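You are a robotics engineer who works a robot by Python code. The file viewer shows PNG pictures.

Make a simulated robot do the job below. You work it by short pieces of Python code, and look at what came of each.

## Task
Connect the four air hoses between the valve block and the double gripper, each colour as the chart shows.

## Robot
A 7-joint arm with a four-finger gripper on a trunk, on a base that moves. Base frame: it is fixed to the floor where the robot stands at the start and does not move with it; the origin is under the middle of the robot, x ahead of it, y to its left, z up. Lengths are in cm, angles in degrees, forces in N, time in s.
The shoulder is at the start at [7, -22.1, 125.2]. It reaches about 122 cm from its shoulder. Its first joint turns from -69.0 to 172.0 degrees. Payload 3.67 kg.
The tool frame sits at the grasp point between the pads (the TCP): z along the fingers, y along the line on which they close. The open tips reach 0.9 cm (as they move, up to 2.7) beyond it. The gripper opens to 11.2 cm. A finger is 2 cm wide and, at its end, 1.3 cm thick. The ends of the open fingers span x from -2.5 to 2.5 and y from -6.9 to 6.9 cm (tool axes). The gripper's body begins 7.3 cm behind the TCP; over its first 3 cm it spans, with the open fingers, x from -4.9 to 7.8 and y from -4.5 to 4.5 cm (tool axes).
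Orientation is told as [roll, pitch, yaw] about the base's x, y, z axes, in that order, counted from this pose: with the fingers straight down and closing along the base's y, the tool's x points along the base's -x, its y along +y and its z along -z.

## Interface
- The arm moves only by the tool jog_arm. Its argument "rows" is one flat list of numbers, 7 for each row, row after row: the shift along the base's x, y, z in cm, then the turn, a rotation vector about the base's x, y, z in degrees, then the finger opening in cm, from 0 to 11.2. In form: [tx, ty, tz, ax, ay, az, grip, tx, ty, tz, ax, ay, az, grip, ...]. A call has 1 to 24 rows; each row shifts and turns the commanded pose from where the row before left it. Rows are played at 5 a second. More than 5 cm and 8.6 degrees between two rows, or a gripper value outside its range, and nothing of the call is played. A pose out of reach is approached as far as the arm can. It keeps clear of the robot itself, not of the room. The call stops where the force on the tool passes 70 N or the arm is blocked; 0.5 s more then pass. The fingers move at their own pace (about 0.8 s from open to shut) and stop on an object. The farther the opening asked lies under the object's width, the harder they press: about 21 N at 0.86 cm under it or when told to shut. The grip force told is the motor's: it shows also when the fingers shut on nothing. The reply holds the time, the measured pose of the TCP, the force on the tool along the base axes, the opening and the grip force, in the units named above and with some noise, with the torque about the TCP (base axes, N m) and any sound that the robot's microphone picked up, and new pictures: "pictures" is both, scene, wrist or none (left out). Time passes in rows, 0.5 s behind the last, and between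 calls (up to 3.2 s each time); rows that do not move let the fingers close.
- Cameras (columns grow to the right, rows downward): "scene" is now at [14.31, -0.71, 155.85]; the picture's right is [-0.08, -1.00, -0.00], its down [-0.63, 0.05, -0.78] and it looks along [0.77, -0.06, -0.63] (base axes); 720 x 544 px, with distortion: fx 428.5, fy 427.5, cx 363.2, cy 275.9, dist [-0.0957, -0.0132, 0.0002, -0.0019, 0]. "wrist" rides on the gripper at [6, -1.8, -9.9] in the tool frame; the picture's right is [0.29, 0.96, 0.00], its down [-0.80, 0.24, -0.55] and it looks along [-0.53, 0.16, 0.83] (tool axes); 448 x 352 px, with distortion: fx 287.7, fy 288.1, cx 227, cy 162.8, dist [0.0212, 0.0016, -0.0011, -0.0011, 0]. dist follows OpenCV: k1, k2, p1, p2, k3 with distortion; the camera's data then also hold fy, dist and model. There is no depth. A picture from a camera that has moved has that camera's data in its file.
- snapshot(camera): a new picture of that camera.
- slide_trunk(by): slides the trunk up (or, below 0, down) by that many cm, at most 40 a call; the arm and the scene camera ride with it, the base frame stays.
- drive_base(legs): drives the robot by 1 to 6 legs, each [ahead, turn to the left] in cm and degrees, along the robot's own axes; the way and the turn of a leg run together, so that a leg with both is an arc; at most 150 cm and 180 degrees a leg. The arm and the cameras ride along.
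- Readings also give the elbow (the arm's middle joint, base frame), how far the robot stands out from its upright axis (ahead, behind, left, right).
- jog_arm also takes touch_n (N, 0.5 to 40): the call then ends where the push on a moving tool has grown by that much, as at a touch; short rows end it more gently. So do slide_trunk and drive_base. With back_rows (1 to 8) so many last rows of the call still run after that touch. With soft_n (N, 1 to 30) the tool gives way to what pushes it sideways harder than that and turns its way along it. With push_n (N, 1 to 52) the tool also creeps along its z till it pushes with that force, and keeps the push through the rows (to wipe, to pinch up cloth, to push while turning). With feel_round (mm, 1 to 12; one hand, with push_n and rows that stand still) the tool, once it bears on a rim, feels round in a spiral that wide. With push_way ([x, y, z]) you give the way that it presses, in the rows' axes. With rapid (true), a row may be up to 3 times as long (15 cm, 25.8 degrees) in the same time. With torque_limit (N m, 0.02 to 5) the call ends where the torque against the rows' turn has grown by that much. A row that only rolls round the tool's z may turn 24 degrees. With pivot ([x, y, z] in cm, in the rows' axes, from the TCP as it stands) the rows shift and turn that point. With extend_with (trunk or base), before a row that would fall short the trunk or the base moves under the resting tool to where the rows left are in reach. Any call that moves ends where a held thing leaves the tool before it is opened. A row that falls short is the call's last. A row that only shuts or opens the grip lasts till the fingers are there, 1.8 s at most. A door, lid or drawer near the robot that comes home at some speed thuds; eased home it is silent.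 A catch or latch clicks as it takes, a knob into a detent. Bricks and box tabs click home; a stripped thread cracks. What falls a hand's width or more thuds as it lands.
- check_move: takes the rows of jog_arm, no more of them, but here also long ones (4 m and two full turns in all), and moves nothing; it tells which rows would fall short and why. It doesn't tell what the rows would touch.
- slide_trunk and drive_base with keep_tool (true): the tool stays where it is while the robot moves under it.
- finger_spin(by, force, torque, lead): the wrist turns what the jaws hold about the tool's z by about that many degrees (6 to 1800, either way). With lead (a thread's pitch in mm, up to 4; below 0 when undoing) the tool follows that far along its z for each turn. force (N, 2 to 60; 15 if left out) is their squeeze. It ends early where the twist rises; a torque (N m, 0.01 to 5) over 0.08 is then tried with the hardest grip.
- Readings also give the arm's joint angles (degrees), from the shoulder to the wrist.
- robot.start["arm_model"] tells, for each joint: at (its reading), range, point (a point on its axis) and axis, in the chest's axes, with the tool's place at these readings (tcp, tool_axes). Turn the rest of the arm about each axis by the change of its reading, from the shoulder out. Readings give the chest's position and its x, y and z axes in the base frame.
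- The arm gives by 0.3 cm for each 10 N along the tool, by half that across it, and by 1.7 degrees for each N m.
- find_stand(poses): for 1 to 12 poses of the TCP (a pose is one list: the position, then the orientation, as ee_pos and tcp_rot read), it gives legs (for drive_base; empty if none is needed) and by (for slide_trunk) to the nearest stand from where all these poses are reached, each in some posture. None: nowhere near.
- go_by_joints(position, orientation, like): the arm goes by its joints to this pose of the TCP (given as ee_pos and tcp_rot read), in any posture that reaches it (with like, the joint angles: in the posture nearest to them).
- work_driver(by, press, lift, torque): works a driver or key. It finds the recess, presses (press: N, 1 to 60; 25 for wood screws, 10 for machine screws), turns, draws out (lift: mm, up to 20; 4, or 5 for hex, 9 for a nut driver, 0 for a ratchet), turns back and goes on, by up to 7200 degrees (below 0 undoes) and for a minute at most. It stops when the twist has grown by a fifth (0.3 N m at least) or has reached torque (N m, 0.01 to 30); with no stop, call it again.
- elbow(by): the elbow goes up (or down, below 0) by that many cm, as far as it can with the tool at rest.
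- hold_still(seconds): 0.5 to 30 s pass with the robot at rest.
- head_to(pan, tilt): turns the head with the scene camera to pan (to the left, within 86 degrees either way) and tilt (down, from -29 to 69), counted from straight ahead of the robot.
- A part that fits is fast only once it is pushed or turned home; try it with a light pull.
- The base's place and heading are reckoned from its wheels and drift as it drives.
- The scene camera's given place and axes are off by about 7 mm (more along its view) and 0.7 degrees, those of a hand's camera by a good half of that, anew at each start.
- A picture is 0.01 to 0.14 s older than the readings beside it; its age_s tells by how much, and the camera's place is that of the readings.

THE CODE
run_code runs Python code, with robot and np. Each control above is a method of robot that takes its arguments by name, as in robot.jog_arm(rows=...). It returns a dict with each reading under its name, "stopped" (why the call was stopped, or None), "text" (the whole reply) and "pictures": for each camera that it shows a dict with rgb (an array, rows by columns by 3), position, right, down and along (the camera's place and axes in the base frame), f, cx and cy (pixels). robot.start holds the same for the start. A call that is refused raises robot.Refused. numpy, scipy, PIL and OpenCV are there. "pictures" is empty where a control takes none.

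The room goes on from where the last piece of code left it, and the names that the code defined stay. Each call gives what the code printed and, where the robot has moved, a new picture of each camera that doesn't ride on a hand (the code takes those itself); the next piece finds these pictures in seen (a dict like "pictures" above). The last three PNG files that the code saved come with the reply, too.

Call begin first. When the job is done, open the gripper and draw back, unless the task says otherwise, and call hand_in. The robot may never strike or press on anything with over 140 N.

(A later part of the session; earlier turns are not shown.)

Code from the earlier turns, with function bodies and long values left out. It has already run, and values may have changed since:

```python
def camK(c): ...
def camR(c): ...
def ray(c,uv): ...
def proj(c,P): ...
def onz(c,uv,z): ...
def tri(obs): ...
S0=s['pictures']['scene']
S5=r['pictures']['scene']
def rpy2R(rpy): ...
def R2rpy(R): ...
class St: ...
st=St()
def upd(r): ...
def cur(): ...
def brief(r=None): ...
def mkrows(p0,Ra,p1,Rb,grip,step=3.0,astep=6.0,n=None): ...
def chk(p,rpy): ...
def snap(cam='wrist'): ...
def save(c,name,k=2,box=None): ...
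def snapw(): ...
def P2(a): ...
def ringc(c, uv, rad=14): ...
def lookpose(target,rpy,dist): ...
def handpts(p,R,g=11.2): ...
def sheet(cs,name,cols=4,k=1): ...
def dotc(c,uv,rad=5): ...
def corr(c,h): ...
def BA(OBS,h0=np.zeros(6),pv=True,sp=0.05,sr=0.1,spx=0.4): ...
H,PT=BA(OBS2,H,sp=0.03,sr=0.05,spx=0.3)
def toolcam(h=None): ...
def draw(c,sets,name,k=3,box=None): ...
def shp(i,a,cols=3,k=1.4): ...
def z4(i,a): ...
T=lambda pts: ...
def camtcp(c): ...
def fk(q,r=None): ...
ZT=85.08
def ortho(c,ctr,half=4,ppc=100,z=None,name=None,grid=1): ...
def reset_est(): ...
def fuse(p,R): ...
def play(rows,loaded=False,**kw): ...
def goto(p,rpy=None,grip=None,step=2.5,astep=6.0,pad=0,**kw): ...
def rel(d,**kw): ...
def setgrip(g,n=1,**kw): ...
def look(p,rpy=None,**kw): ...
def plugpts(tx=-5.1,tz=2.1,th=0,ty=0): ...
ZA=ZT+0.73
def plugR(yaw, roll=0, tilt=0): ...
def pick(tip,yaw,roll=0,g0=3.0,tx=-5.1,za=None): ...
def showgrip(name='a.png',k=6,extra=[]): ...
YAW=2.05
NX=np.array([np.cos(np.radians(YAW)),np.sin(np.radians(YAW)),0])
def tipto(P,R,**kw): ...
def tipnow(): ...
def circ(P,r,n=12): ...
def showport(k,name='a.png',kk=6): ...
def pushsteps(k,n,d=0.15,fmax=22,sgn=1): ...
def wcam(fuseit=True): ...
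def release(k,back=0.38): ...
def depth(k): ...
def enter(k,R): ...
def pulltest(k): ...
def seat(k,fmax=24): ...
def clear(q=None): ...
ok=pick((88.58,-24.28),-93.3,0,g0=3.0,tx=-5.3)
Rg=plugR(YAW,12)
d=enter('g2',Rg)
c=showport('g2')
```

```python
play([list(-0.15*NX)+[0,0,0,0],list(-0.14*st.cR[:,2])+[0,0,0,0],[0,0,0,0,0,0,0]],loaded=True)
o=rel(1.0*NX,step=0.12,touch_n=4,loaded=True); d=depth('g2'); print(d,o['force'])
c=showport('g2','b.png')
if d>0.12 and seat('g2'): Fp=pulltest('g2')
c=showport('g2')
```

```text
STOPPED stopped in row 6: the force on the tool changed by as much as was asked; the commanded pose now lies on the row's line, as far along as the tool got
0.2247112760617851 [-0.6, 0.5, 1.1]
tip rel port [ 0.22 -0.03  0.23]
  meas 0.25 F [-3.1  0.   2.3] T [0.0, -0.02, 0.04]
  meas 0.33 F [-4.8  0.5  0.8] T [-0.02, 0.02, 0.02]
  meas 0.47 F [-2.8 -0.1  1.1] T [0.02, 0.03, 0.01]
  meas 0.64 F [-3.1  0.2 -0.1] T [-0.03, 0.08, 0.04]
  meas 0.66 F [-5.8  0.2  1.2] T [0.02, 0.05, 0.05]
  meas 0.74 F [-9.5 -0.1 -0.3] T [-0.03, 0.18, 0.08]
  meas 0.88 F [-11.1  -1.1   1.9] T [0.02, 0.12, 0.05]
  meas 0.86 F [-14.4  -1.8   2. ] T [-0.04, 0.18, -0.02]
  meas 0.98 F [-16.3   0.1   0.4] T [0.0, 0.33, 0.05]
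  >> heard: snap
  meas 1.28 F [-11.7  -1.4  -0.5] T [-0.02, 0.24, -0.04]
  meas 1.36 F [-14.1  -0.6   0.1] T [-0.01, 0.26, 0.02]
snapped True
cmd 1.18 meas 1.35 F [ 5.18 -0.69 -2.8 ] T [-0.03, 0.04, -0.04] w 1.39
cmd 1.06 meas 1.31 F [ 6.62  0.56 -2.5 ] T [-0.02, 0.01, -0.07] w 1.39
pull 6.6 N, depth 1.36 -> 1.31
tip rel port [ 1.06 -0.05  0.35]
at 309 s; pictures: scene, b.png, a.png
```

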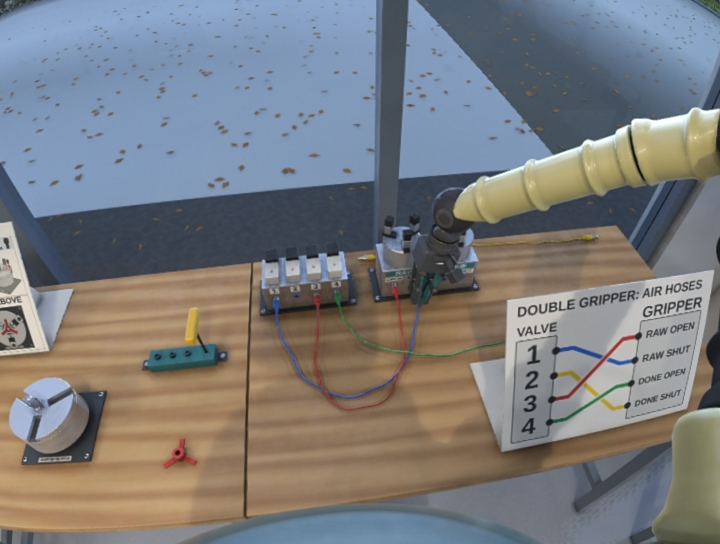

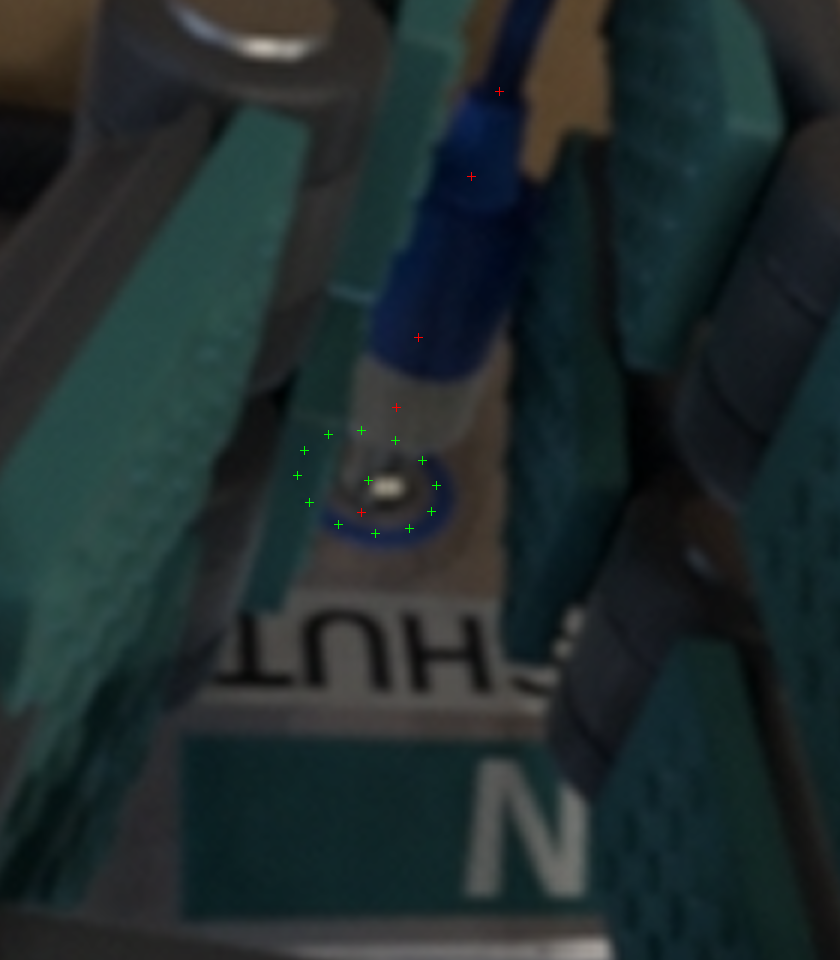

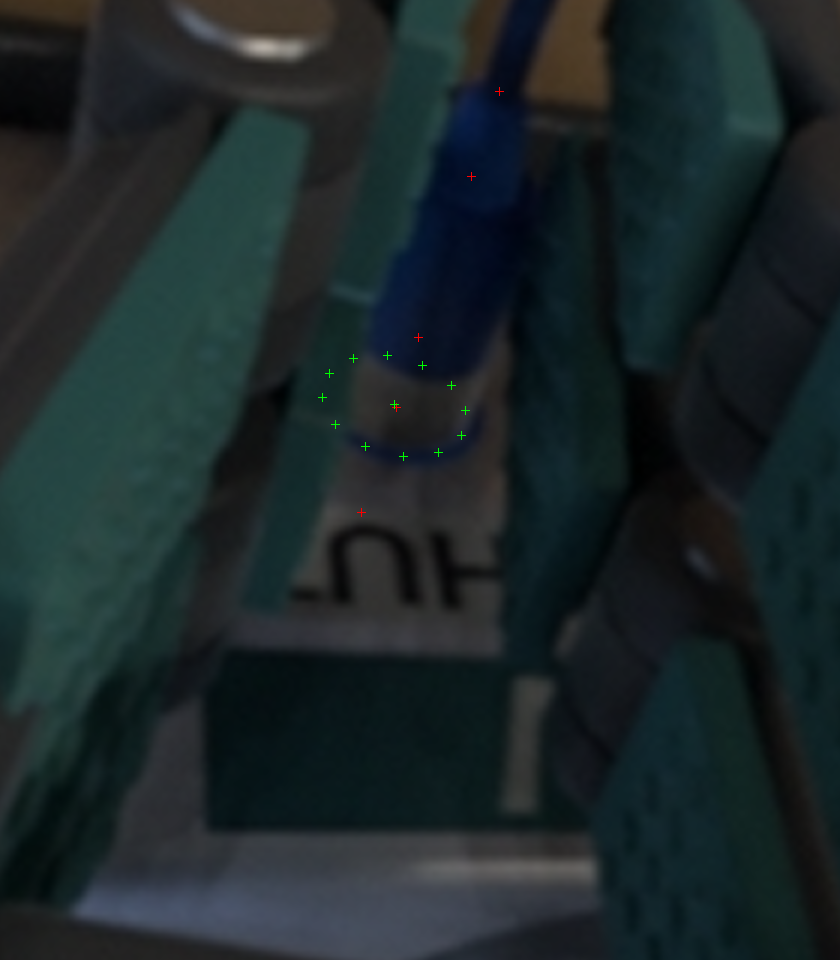

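```python
release('g2',0.033*Fp)
goto([87,1,100],plugR(-20),grip=5); goto([88,-8,103],plugR(-75)); print(clear())
goto([88,-22,102],plugR(-88,-7)); print(clear())
o=upd(robot.elbow(by=8)); brief(); print(clear())
c=look([85,-28,98],plugR(-88,-8),grip=6); brief(); print(clear())
sheet([ortho(c,(84,-31),6,800/12)],'a.png',1); save(c,'b.png')
```

```text
F before release [2.7, 0.0, -1.6]
t 312.4 pos [91.28, 1.92, 96.6] rot [12.1, 0.1, 2.3] F [0.4, 0.3, 0.0] T [-0.01, 0.01, 0.0] w 2.6 gf 0.1 
   q [114.4, 41.1, 38.2, 103.4, -65.8, -44.4, 40.6] elb [64.2, -30.34, 146.81] STOP: None []
clear: upper 39.8 fore 16.7 wrist 16.2 hand 10.1
clear: upper 39.7 fore 17.6 wrist 17.5 hand 11.1
t 319.9 pos [88.1, -22.2, 101.97] rot [-7.0, 0.0, -88.0] F [0.0, 0.5, -0.9] T [0.0, 0.02, 0.02] w 5.0 gf 0.1 
   q [132.7, 20.7, -9.2, 99.8, -15.9, -37.6, 81.2] elb [63.65, -16.37, 163.57] STOP: None []
clear: upper 40.4 fore 17.9 wrist 17.4 hand 11.0
t 321.5 pos [85.0, -28.09, 97.91] rot [-8.2, -0.3, -88.2] F [0.1, 0.2, -0.8] T [0.03, 0.0, -0.02] w 5.98 gf 0.0 
   q [130.3, 25.0, -12.4, 99.0, -17.3, -35.5, 77.2] elb [63.58, -20.36, 160.9] STOP: None []
clear: upper 39.4 fore 13.3 wrist 12.8 hand 7.5
at 321 s; pictures: scene, a.png, b.png
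```

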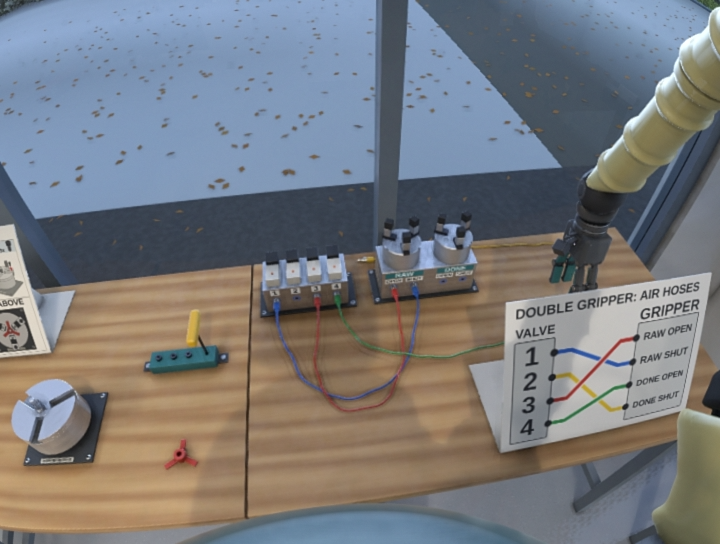

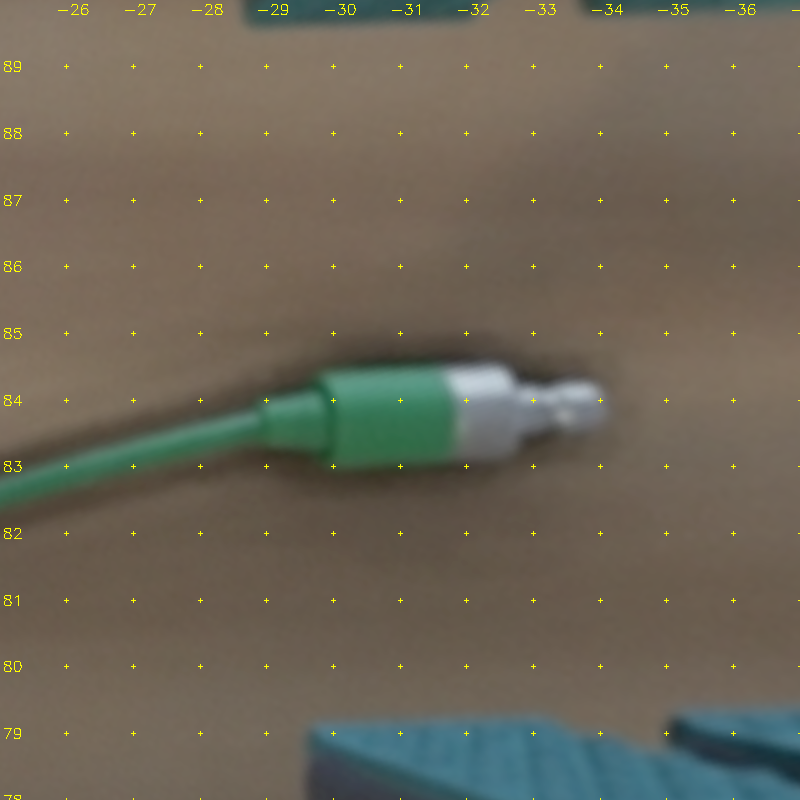

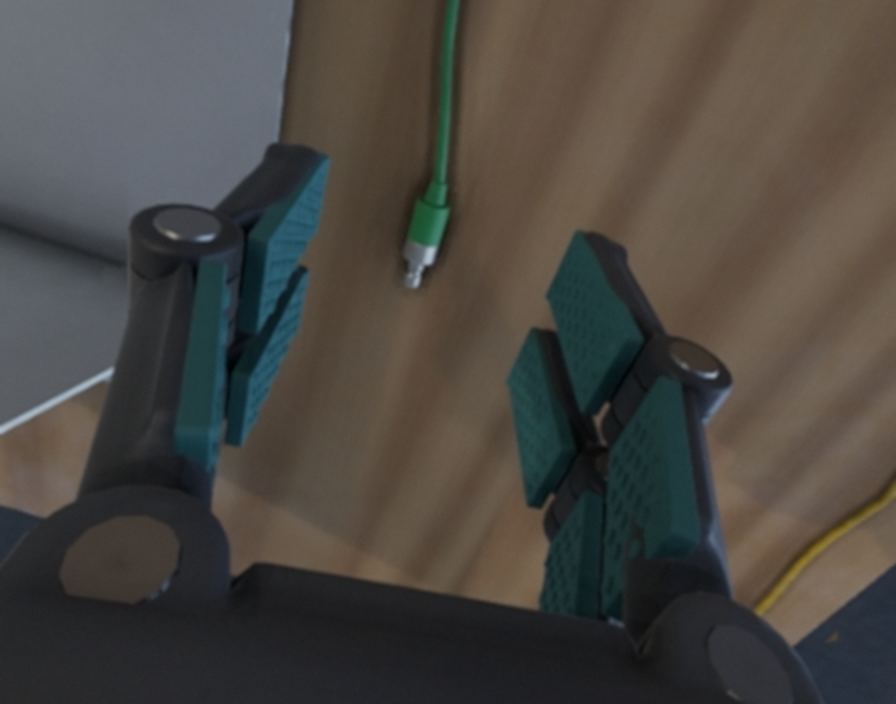

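```python
c=look([84.2,-29,92],plugR(-87,-5),grip=3.6,step=1.5); brief(); print(clear())
sheet([ortho(c,(84,-31.5))],'a.png',1)
```

```text
t 323.3 pos [84.27, -29.01, 91.91] rot [-5.1, -0.3, -87.1] F [-0.9, 0.1, -0.7] T [0.01, 0.0, 0.04] w 3.61 gf 0.0 
   q [125.7, 27.5, -11.5, 99.1, -18.7, -27.7, 76.1] elb [65.06, -22.32, 156.85] STOP: None []
clear: upper 37.1 fore 8.7 wrist 8.4 hand 5.4
at 323 s; pictures: scene, a.png
```

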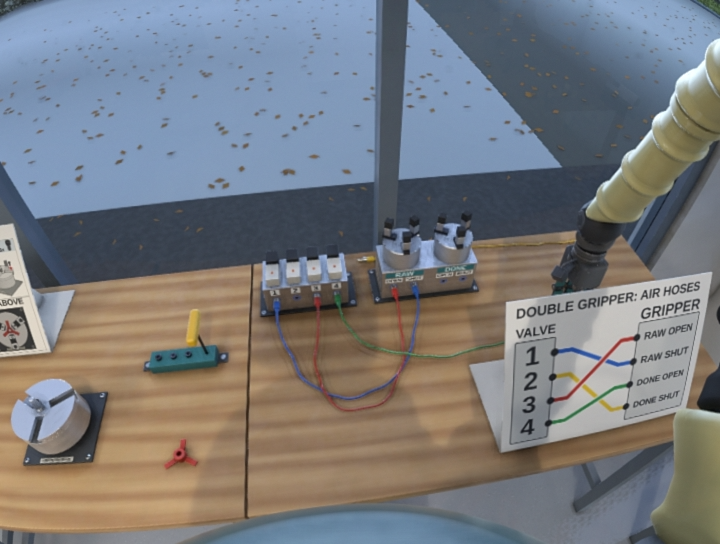

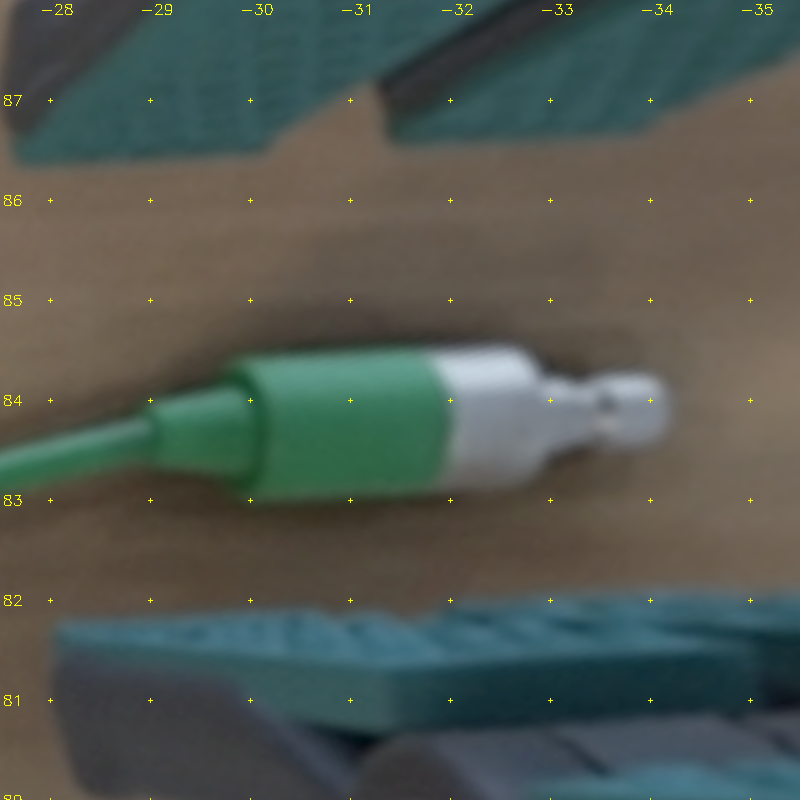

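```python
ok=pick((83.92,-34.12),-87,-5,g0=3.0,tx=-5.3); print(clear())
assert ok
rel([1,0,3],step=1,pad=2); st.tip=st.tip+[0.05,0.04,0.03]; showgrip('a.png')
goto([87,-20,96],plugR(-82,-3),step=1.5); print(clear())
goto([87,-10,96],plugR(-65,-3),step=1.5); print(clear())
goto([86.5,-2,96],plugR(-35,-5),step=1.5); brief(); print(clear())
```

```text
t 325.5 pos [83.91, -28.84, 88.02] rot [-5.1, -0.2, -87.1] F [0.8, 0.1, 0.2] T [-0.01, -0.02, 0.02] w 2.99 gf 0.1 
   q [121.5, 27.8, -10.4, 97.8, -18.1, -25.2, 75.8] elb [66.68, -22.44, 154.25] STOP: None []
t 327.4 pos [83.78, -28.88, 88.01] rot [-5.0, 0.3, -87.2] F [-1.1, 0.1, 1.2] T [-0.01, 0.02, -0.01] w 1.42 gf 20.7 
   q [121.5, 28.2, -10.2, 97.7, -18.0, -25.4, 75.4] elb [66.38, -22.86, 153.77] STOP: None []
clear: upper 34.9 fore 6.7 wrist 7.3 hand 4.5
clear: upper 38.6 fore 12.4 wrist 11.9 hand 8.4
clear: upper 38.7 fore 12.6 wrist 12.1 hand 8.3
t 334.6 pos [86.5, -1.89, 96.01] rot [-4.7, 0.1, -35.1] F [-0.1, 0.3, -0.1] T [-0.01, -0.03, 0.01] w 1.42 gf 21.2 
   q [128.0, 9.4, 4.0, 109.2, -32.2, -24.8, 61.3] elb [68.66, -5.91, 162.03] STOP: None []
clear: upper 38.5 fore 13.1 wrist 12.6 hand 8.6
at 335 s; pictures: scene, a.png
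```

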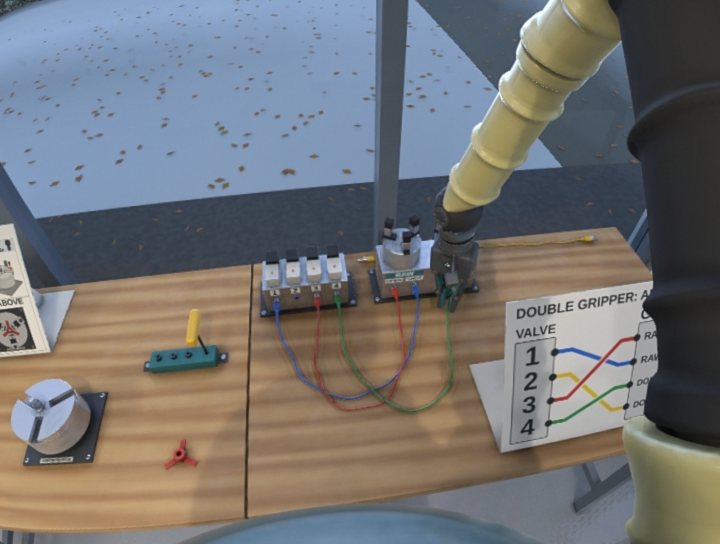

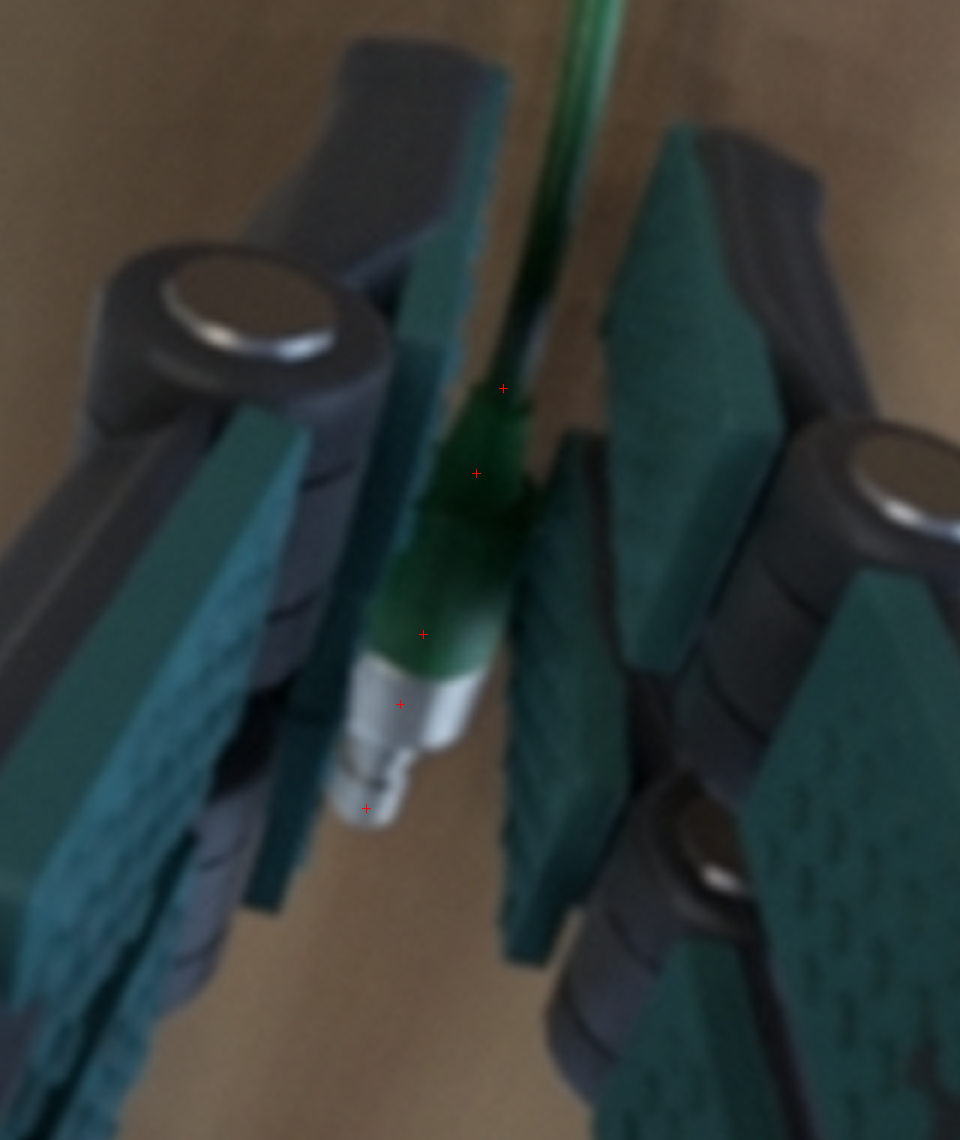

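```python
st.tip[0]-=0.07; st.tip[1]=0.02
Rg=plugR(YAW,-12)
tipto(PT['g3']-2.2*NX+[0,0,1.0],Rg,step=1.5,astep=5); print(clear())
tipto(PT['g3']-1.2*NX,Rg,step=0.7,pad=2); brief(); print(clear())
c=showport('g3'); save(c,'b.png')
```

```text
clear: upper 36.5 fore 12.9 wrist 12.7 hand 6.4
t 338.5 pos [89.42, -3.42, 91.48] rot [-12.1, 0.0, 1.9] F [-1.0, 0.0, 0.1] T [-0.01, 0.02, -0.04] w 1.42 gf 20.7 
   q [122.1, 6.1, 3.5, 104.6, -49.2, -24.5, 42.1] elb [71.11, -2.7, 157.76] STOP: None []
clear: upper 35.8 fore 13.3 wrist 13.4 hand 7.2
tip rel port [-1.21 -0.02 -0.02]
at 338 s; pictures: scene, a.png, b.png
```

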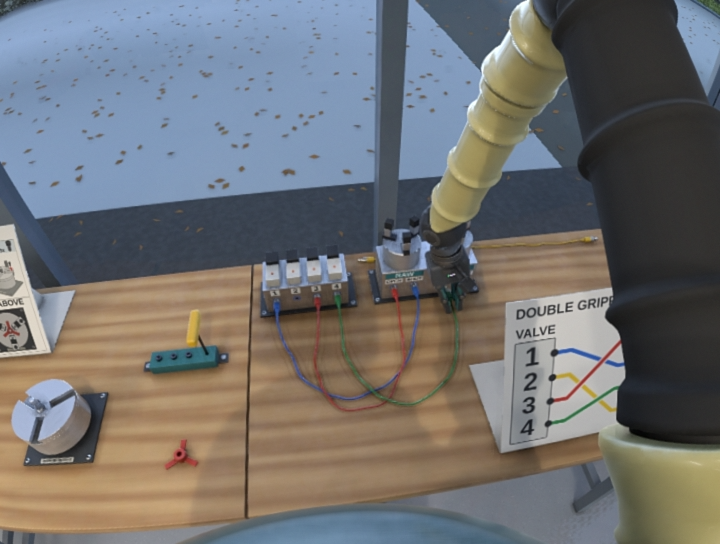

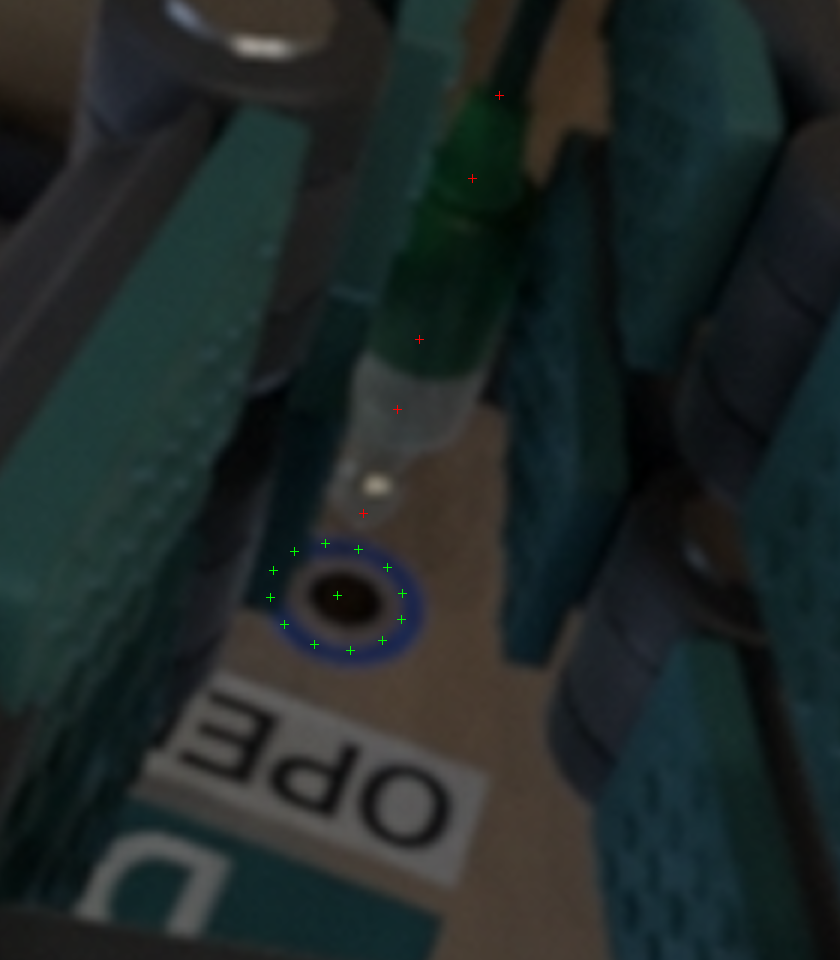

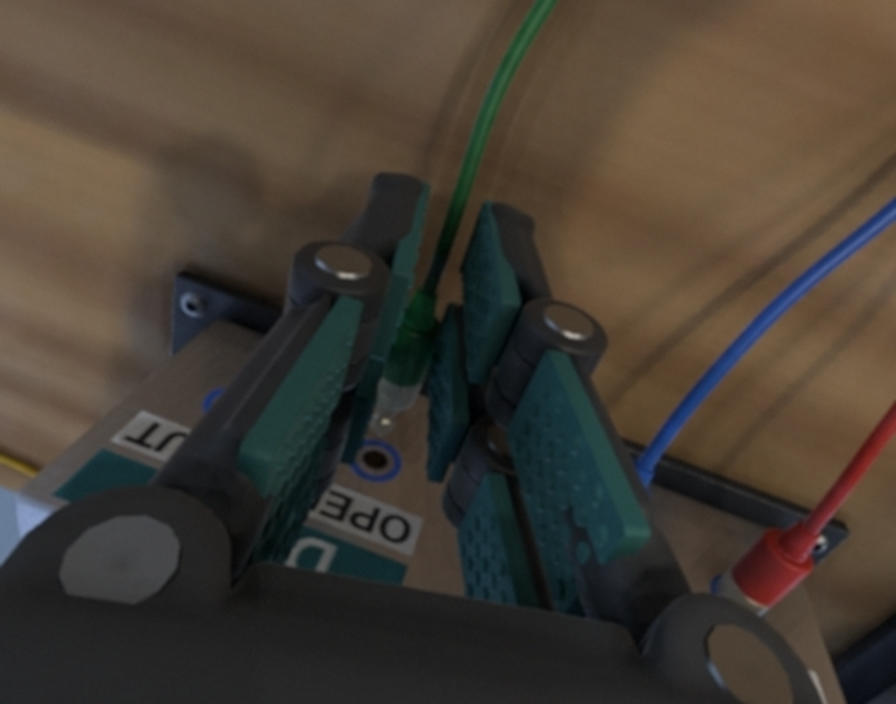

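```python
PT['g3']=PT['g3']+0.08*st.cR[:,1]-0.12*st.cR[:,2]
d=enter('g3',Rg)
c=showport('g3','b.png')
if d>0.12 and seat('g3'): Fp=pulltest('g3')
c=showport('g3')
```

```text
STOPPED stopped in row 7: the force on the tool changed by as much as was asked; the commanded pose now lies on the row's line, as far along as the tool got
entered to 0.29 [0.3, 0.1, 1.3]
tip rel port [ 0.28 -0.03  0.03]
  meas 0.19 F [-2.1  1.9  1.6] T [0.0, 0.0, 0.04]
  meas 0.35 F [-4.1  1.4  1.2] T [0.03, 0.05, 0.06]
  meas 0.40 F [-4.6  0.8  1.1] T [-0.03, 0.02, -0.03]
  meas 0.57 F [-3.7 -0.6  0.5] T [-0.01, 0.02, -0.05]
  meas 0.76 F [-4.6 -0.1  0.6] T [-0.03, 0.1, -0.05]
  meas 0.79 F [-6.  -1.   0.7] T [-0.02, 0.07, -0.08]
  meas 0.89 F [-9.4 -0.9  1.1] T [-0.03, 0.16, -0.02]
  meas 0.93 F [-11.1   0.7   0.8] T [0.03, 0.18, -0.06]
  meas 1.05 F [-13.5   0.5   2.6] T [0.0, 0.22, -0.07]
DEVIATION [-0.66  0.    0.02]
  meas 1.08 F [-15.    0.2   1.1] T [0.02, 0.24, -0.04]
  >> heard: snap
  meas 1.31 F [-10.8  -0.4   1. ] T [-0.08, 0.2, -0.08]
DEVIATION [-0.64  0.03 -0.09]
  meas 1.41 F [-12.3   1.1   1.2] T [-0.01, 0.19, -0.02]
DEVIATION [-0.78  0.02 -0.1 ]
  meas 1.41 F [-15.6   1.6   1.4] T [0.01, 0.27, -0.04]
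snapped True
cmd 1.49 meas 1.41 F [ 2.42  0.41 -2.8 ] T [0.06, 0.07, -0.01] w 1.42
cmd 1.37 meas 1.41 F [ 4.64  1.13 -2.5 ] T [0.03, 0.04, -0.02] w 1.42
cmd 1.25 meas 1.38 F [ 6.71  0.26 -2.2 ] T [0.01, -0.02, 0.01] w 1.42
pull 6.7 N, depth 1.41 -> 1.38
tip rel port [ 1.25 -0.02  0.12]
at 354 s; pictures: scene, b.png, a.png
```

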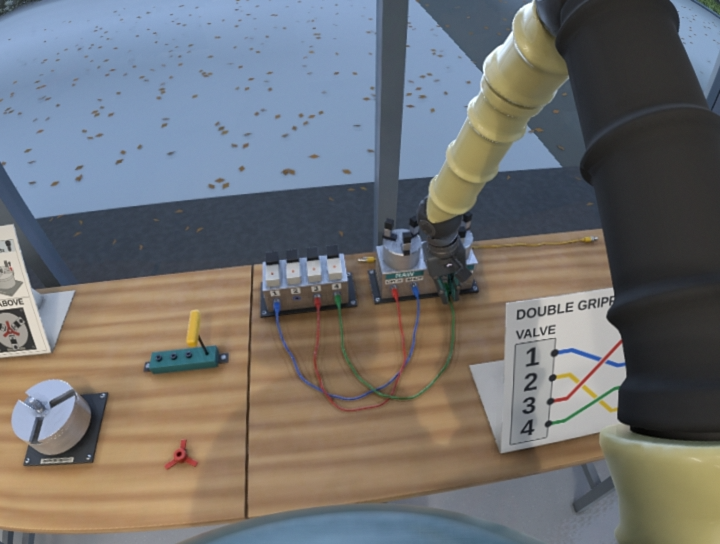

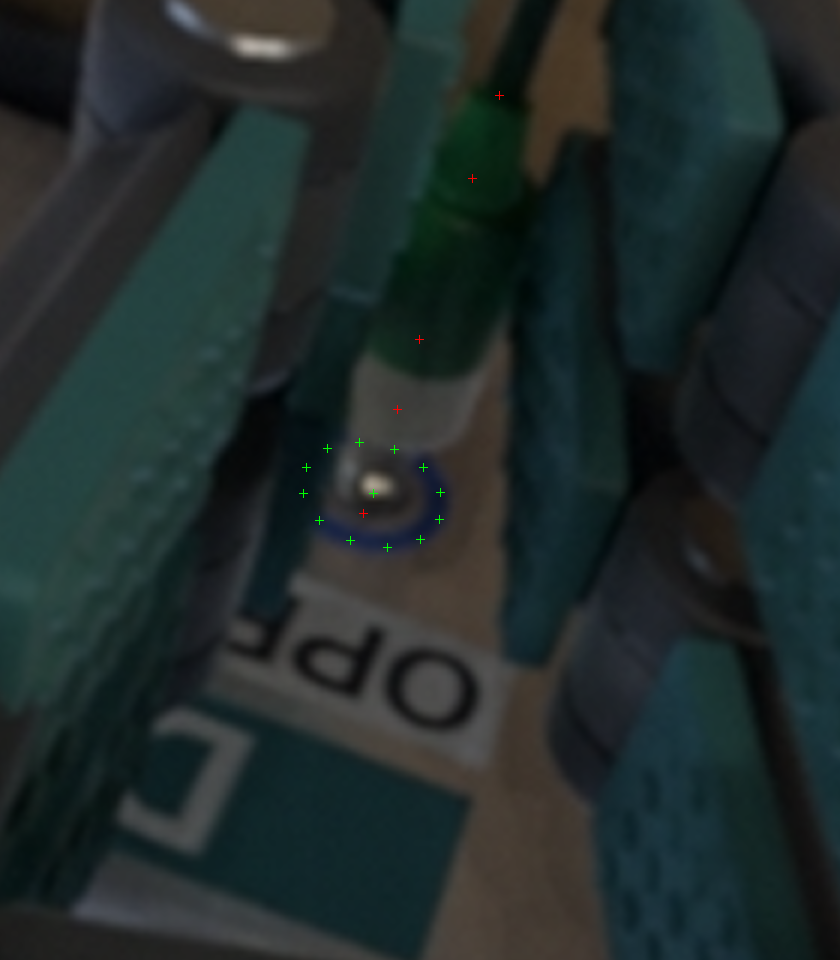

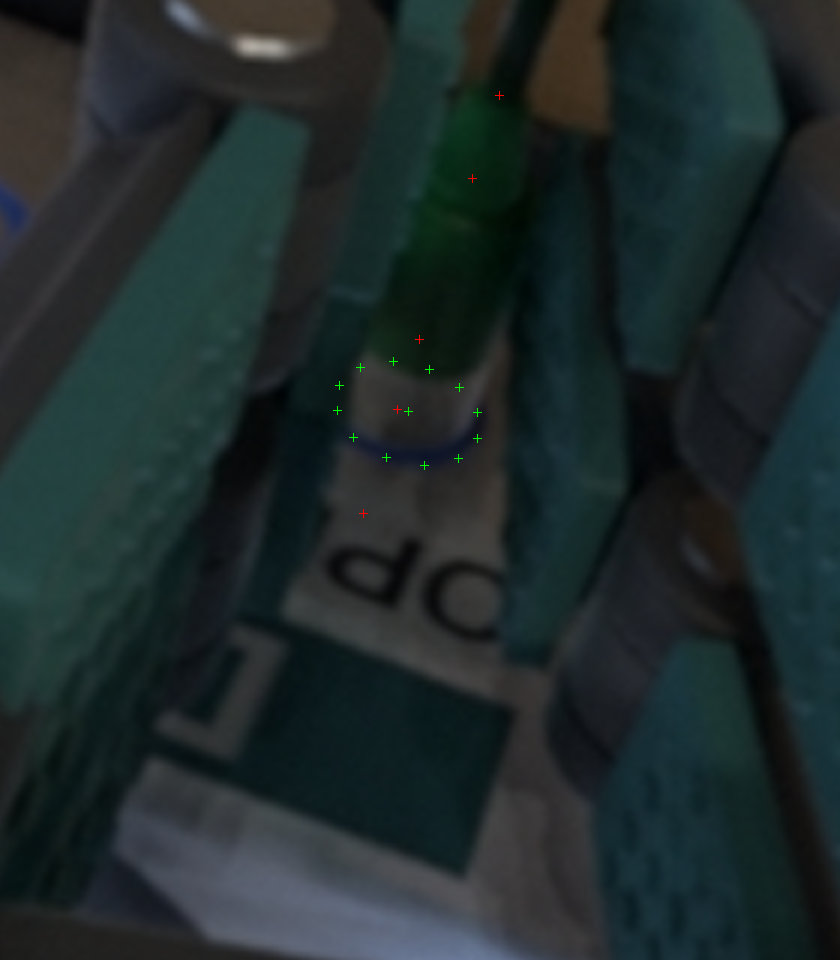

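```python
release('g3',0.033*Fp)
goto([88,0,102],plugR(0),grip=5); goto([88,10,116],plugR(40),grip=8); print(clear())
sc=snap('scene'); save(sc,'a.png',2)
# post edges: vertical lines seen from the first and the present stand
def vline(obs):
    A=[];b=[]
    for c,uv in obs:
        o,d=ray(c,uv); n=np.array([-d[1],d[0]]); n/=np.linalg.norm(n); A.append(n); b.append(n@o[:2])
    return np.linalg.lstsq(np.array(A),np.array(b),rcond=None)[0]
print(vline([(S0,(303,170)),(S5,(375,150))]),vline([(S0,(323,170)),(S5,(401,150))]))
for uv in [(252,264),(500,237),(616,228)]: print(onz(sc,uv,ZT))
for uv in [(598,238),(359,260),(500,246)]: print(onz(sc,uv,ZA))
```

```text
F before release [2.3, -0.3, -2.8]
t 356.5 pos [91.52, -2.23, 96.66] rot [-12.1, 0.1, 2.3] F [1.0, -0.3, -0.1] T [-0.04, -0.02, 0.0] w 2.6 gf 0.3 
   q [126.1, 7.9, 6.6, 103.7, -47.5, -30.6, 39.0] elb [69.09, -4.37, 160.64] STOP: None []
clear: upper 43.0 fore 31.0 wrist 30.5 hand 21.1
[126.94   7.68] [123.09   1.98]
[110.93  41.25  85.08]
[113.03 -25.41  85.08]
[112.94 -61.5   85.08]
[108.72 -52.87  85.81]
[108.19  14.05  85.81]
[108.82 -23.72  85.81]
at 360 s; pictures: scene, a.png
```

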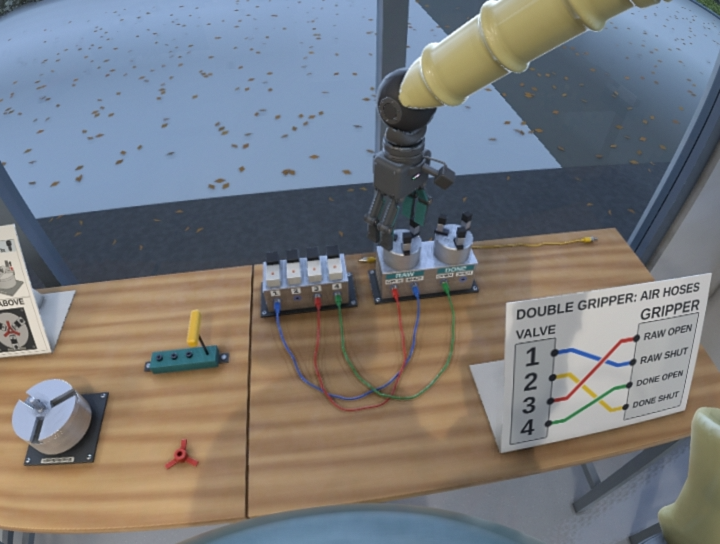

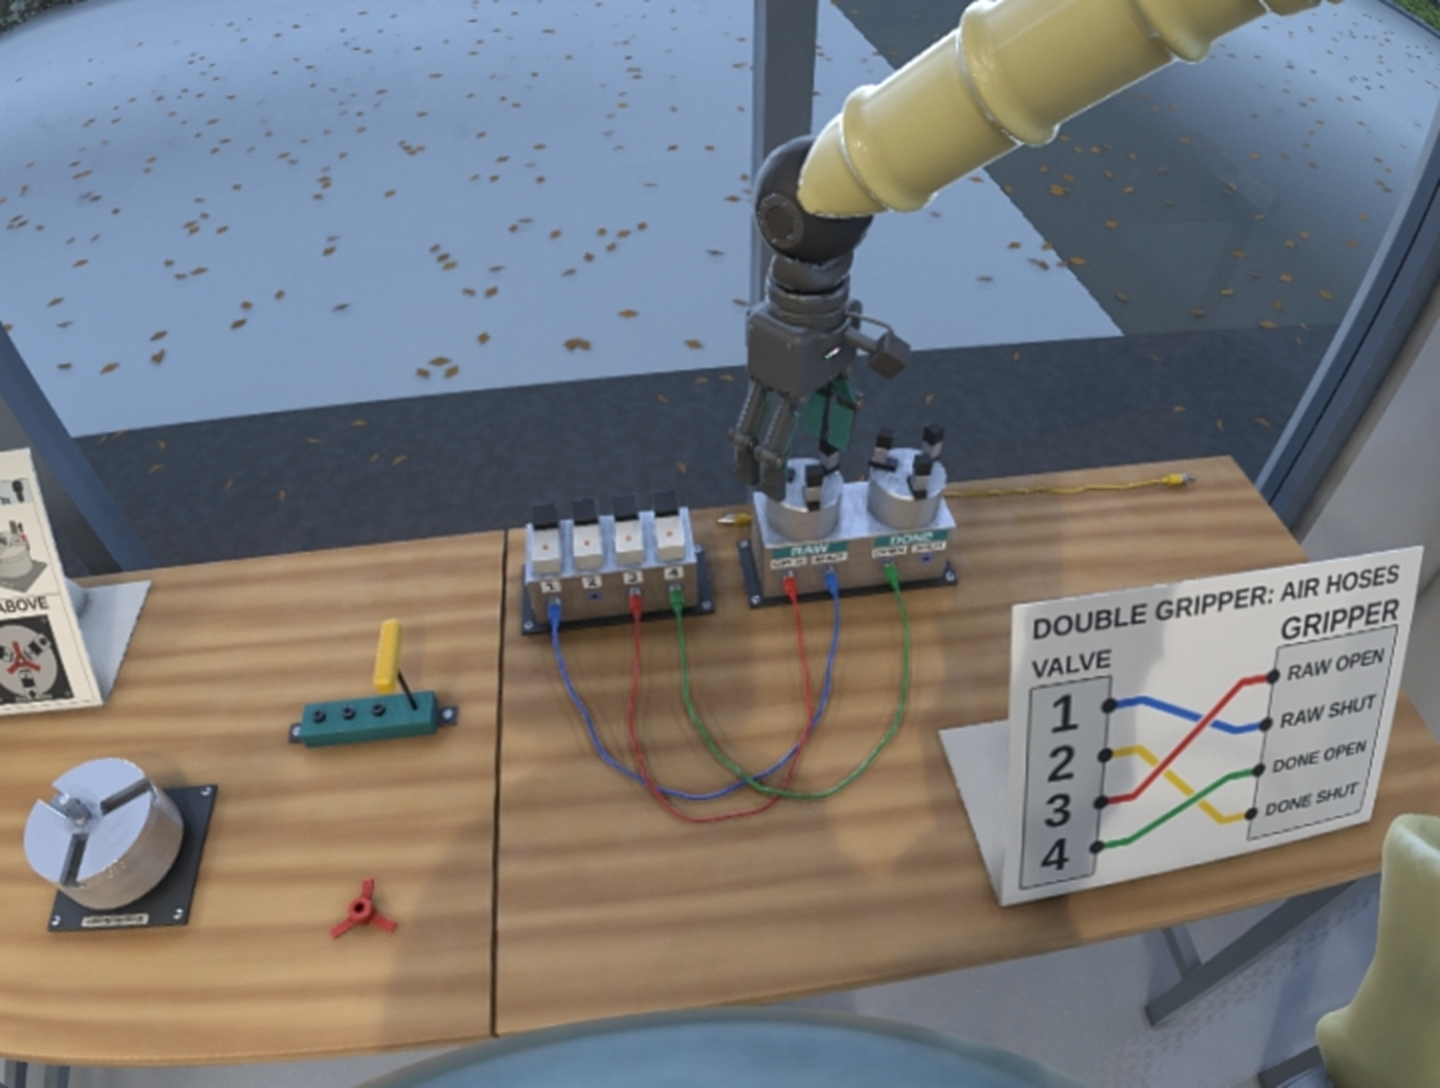

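```python
chk([108.5,10,112],[0,0,92])
goto([98,12,116],plugR(92),grip=5)
c=look([108,10,112],plugR(92)); brief()
c2=look([108.5,16,110],plugR(92)); brief()
sheet([ortho(c,(107,11),8,50),ortho(c2,(107,11),8,50)],'a.png',2); sheet([c,c2],'b.png',2,2)
```

```text
every row is in reach
t 363.5 pos [107.93, 10.06, 112.09] rot [0.1, 0.2, 91.9] F [-1.1, 0.5, 0.6] T [0.02, -0.01, 0.01] w 5.0 gf 0.1 
   q [117.2, 20.7, 41.5, 76.6, -52.6, -63.8, -55.2] elb [70.68, -13.9, 153.52] STOP: None []
t 364.8 pos [108.48, 16.07, 109.83] rot [0.2, -0.2, 92.0] F [0.0, 0.4, 0.5] T [0.0, 0.03, 0.03] w 5.0 gf 0.0 
   q [114.4, 16.0, 43.1, 73.9, -52.1, -63.1, -52.6] elb [72.82, -9.63, 152.04] STOP: None []
at 365 s; pictures: scene, a.png, b.png
```

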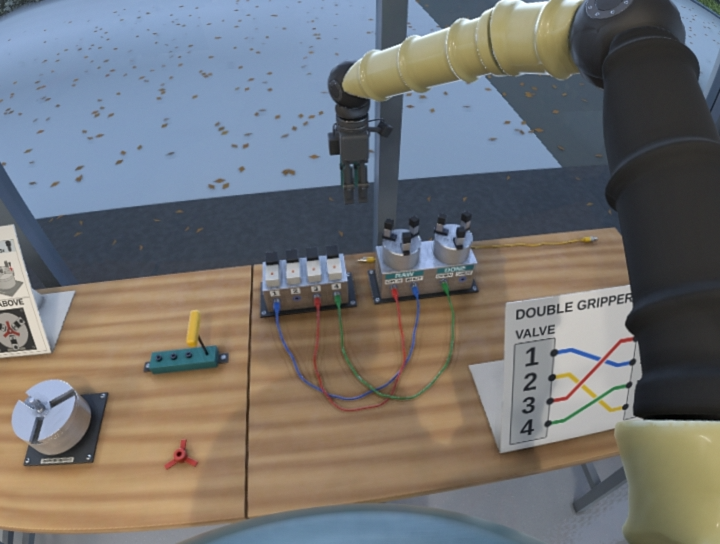

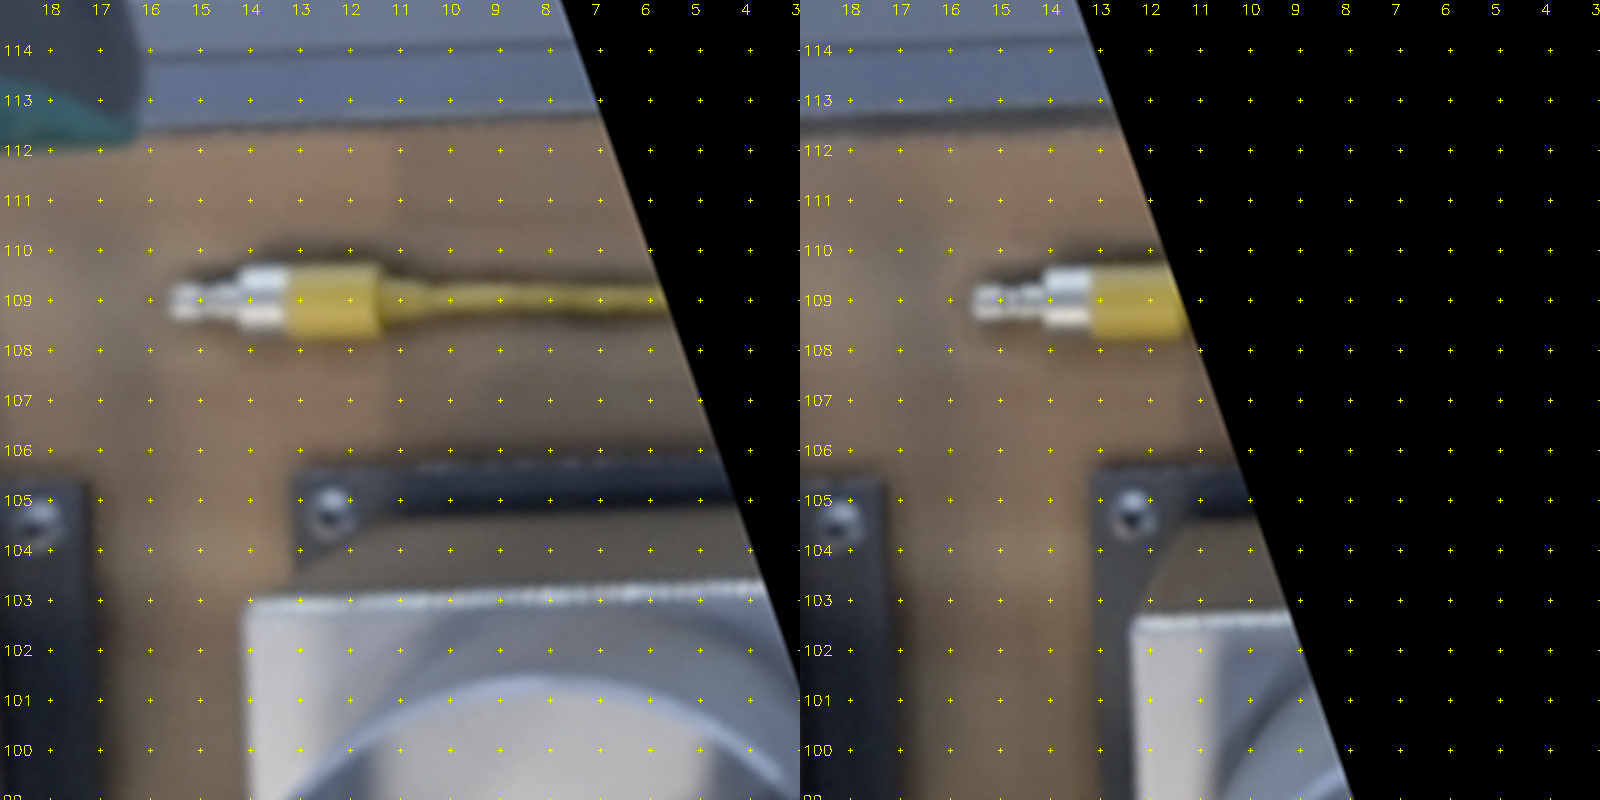

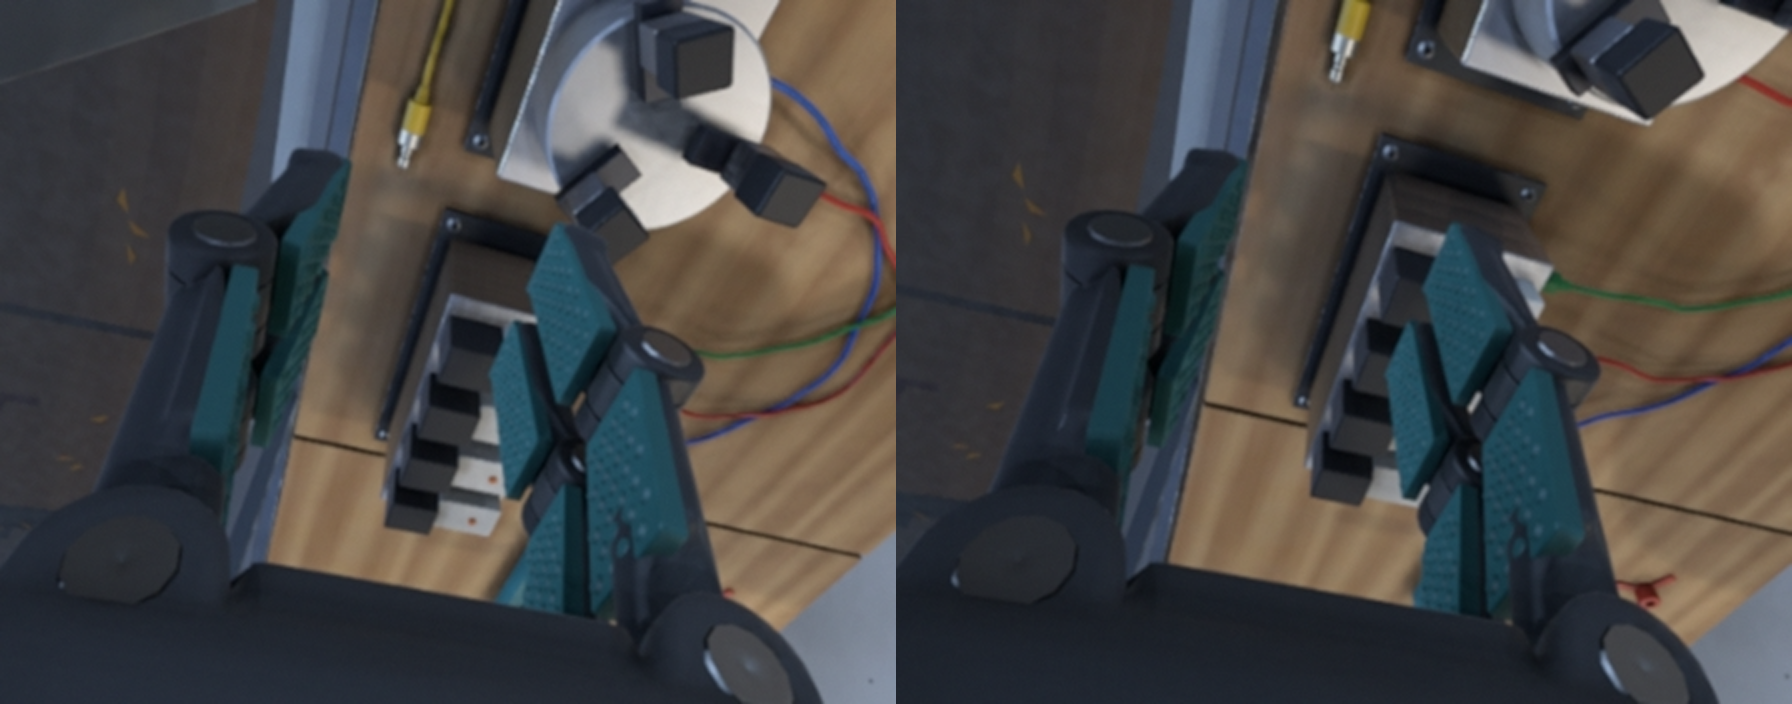

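```python
Ry=plugR(90.7,8); print(Ry[:,2])
tipY=np.array([108.95,15.58,ZA]); Pg=tipY-Ry@np.array([-5.1,0,2.16])
goto(Pg-20*Ry[:,2],Ry,grip=2.6,step=1.5)
o=goto(Pg-6*Ry[:,2],Ry,step=0.5,touch_n=4,pad=2); brief()
c=wcam(); p,R,pts=fk(st.r['joint angles']); print(pts[3],pts[5])
sheet([ortho(c,(108.5,13))],'a.png',1); save(c,'b.png')
```

```text
[-0.14 -0.   -0.99]
t 372.8 pos [110.14, 10.53, 93.66] rot [7.8, 0.1, 90.9] F [-0.4, 0.0, 0.7] T [0.01, -0.04, -0.01] w 2.58 gf 0.0 
   q [100.7, 15.2, 41.4, 61.4, -49.9, -64.5, -61.2] elb [75.71, -8.83, 139.57] STOP: None []
[ 76.04  -8.92 139.61] [113.07  10.61 115.83]
at 373 s; pictures: scene, a.png, b.png
```

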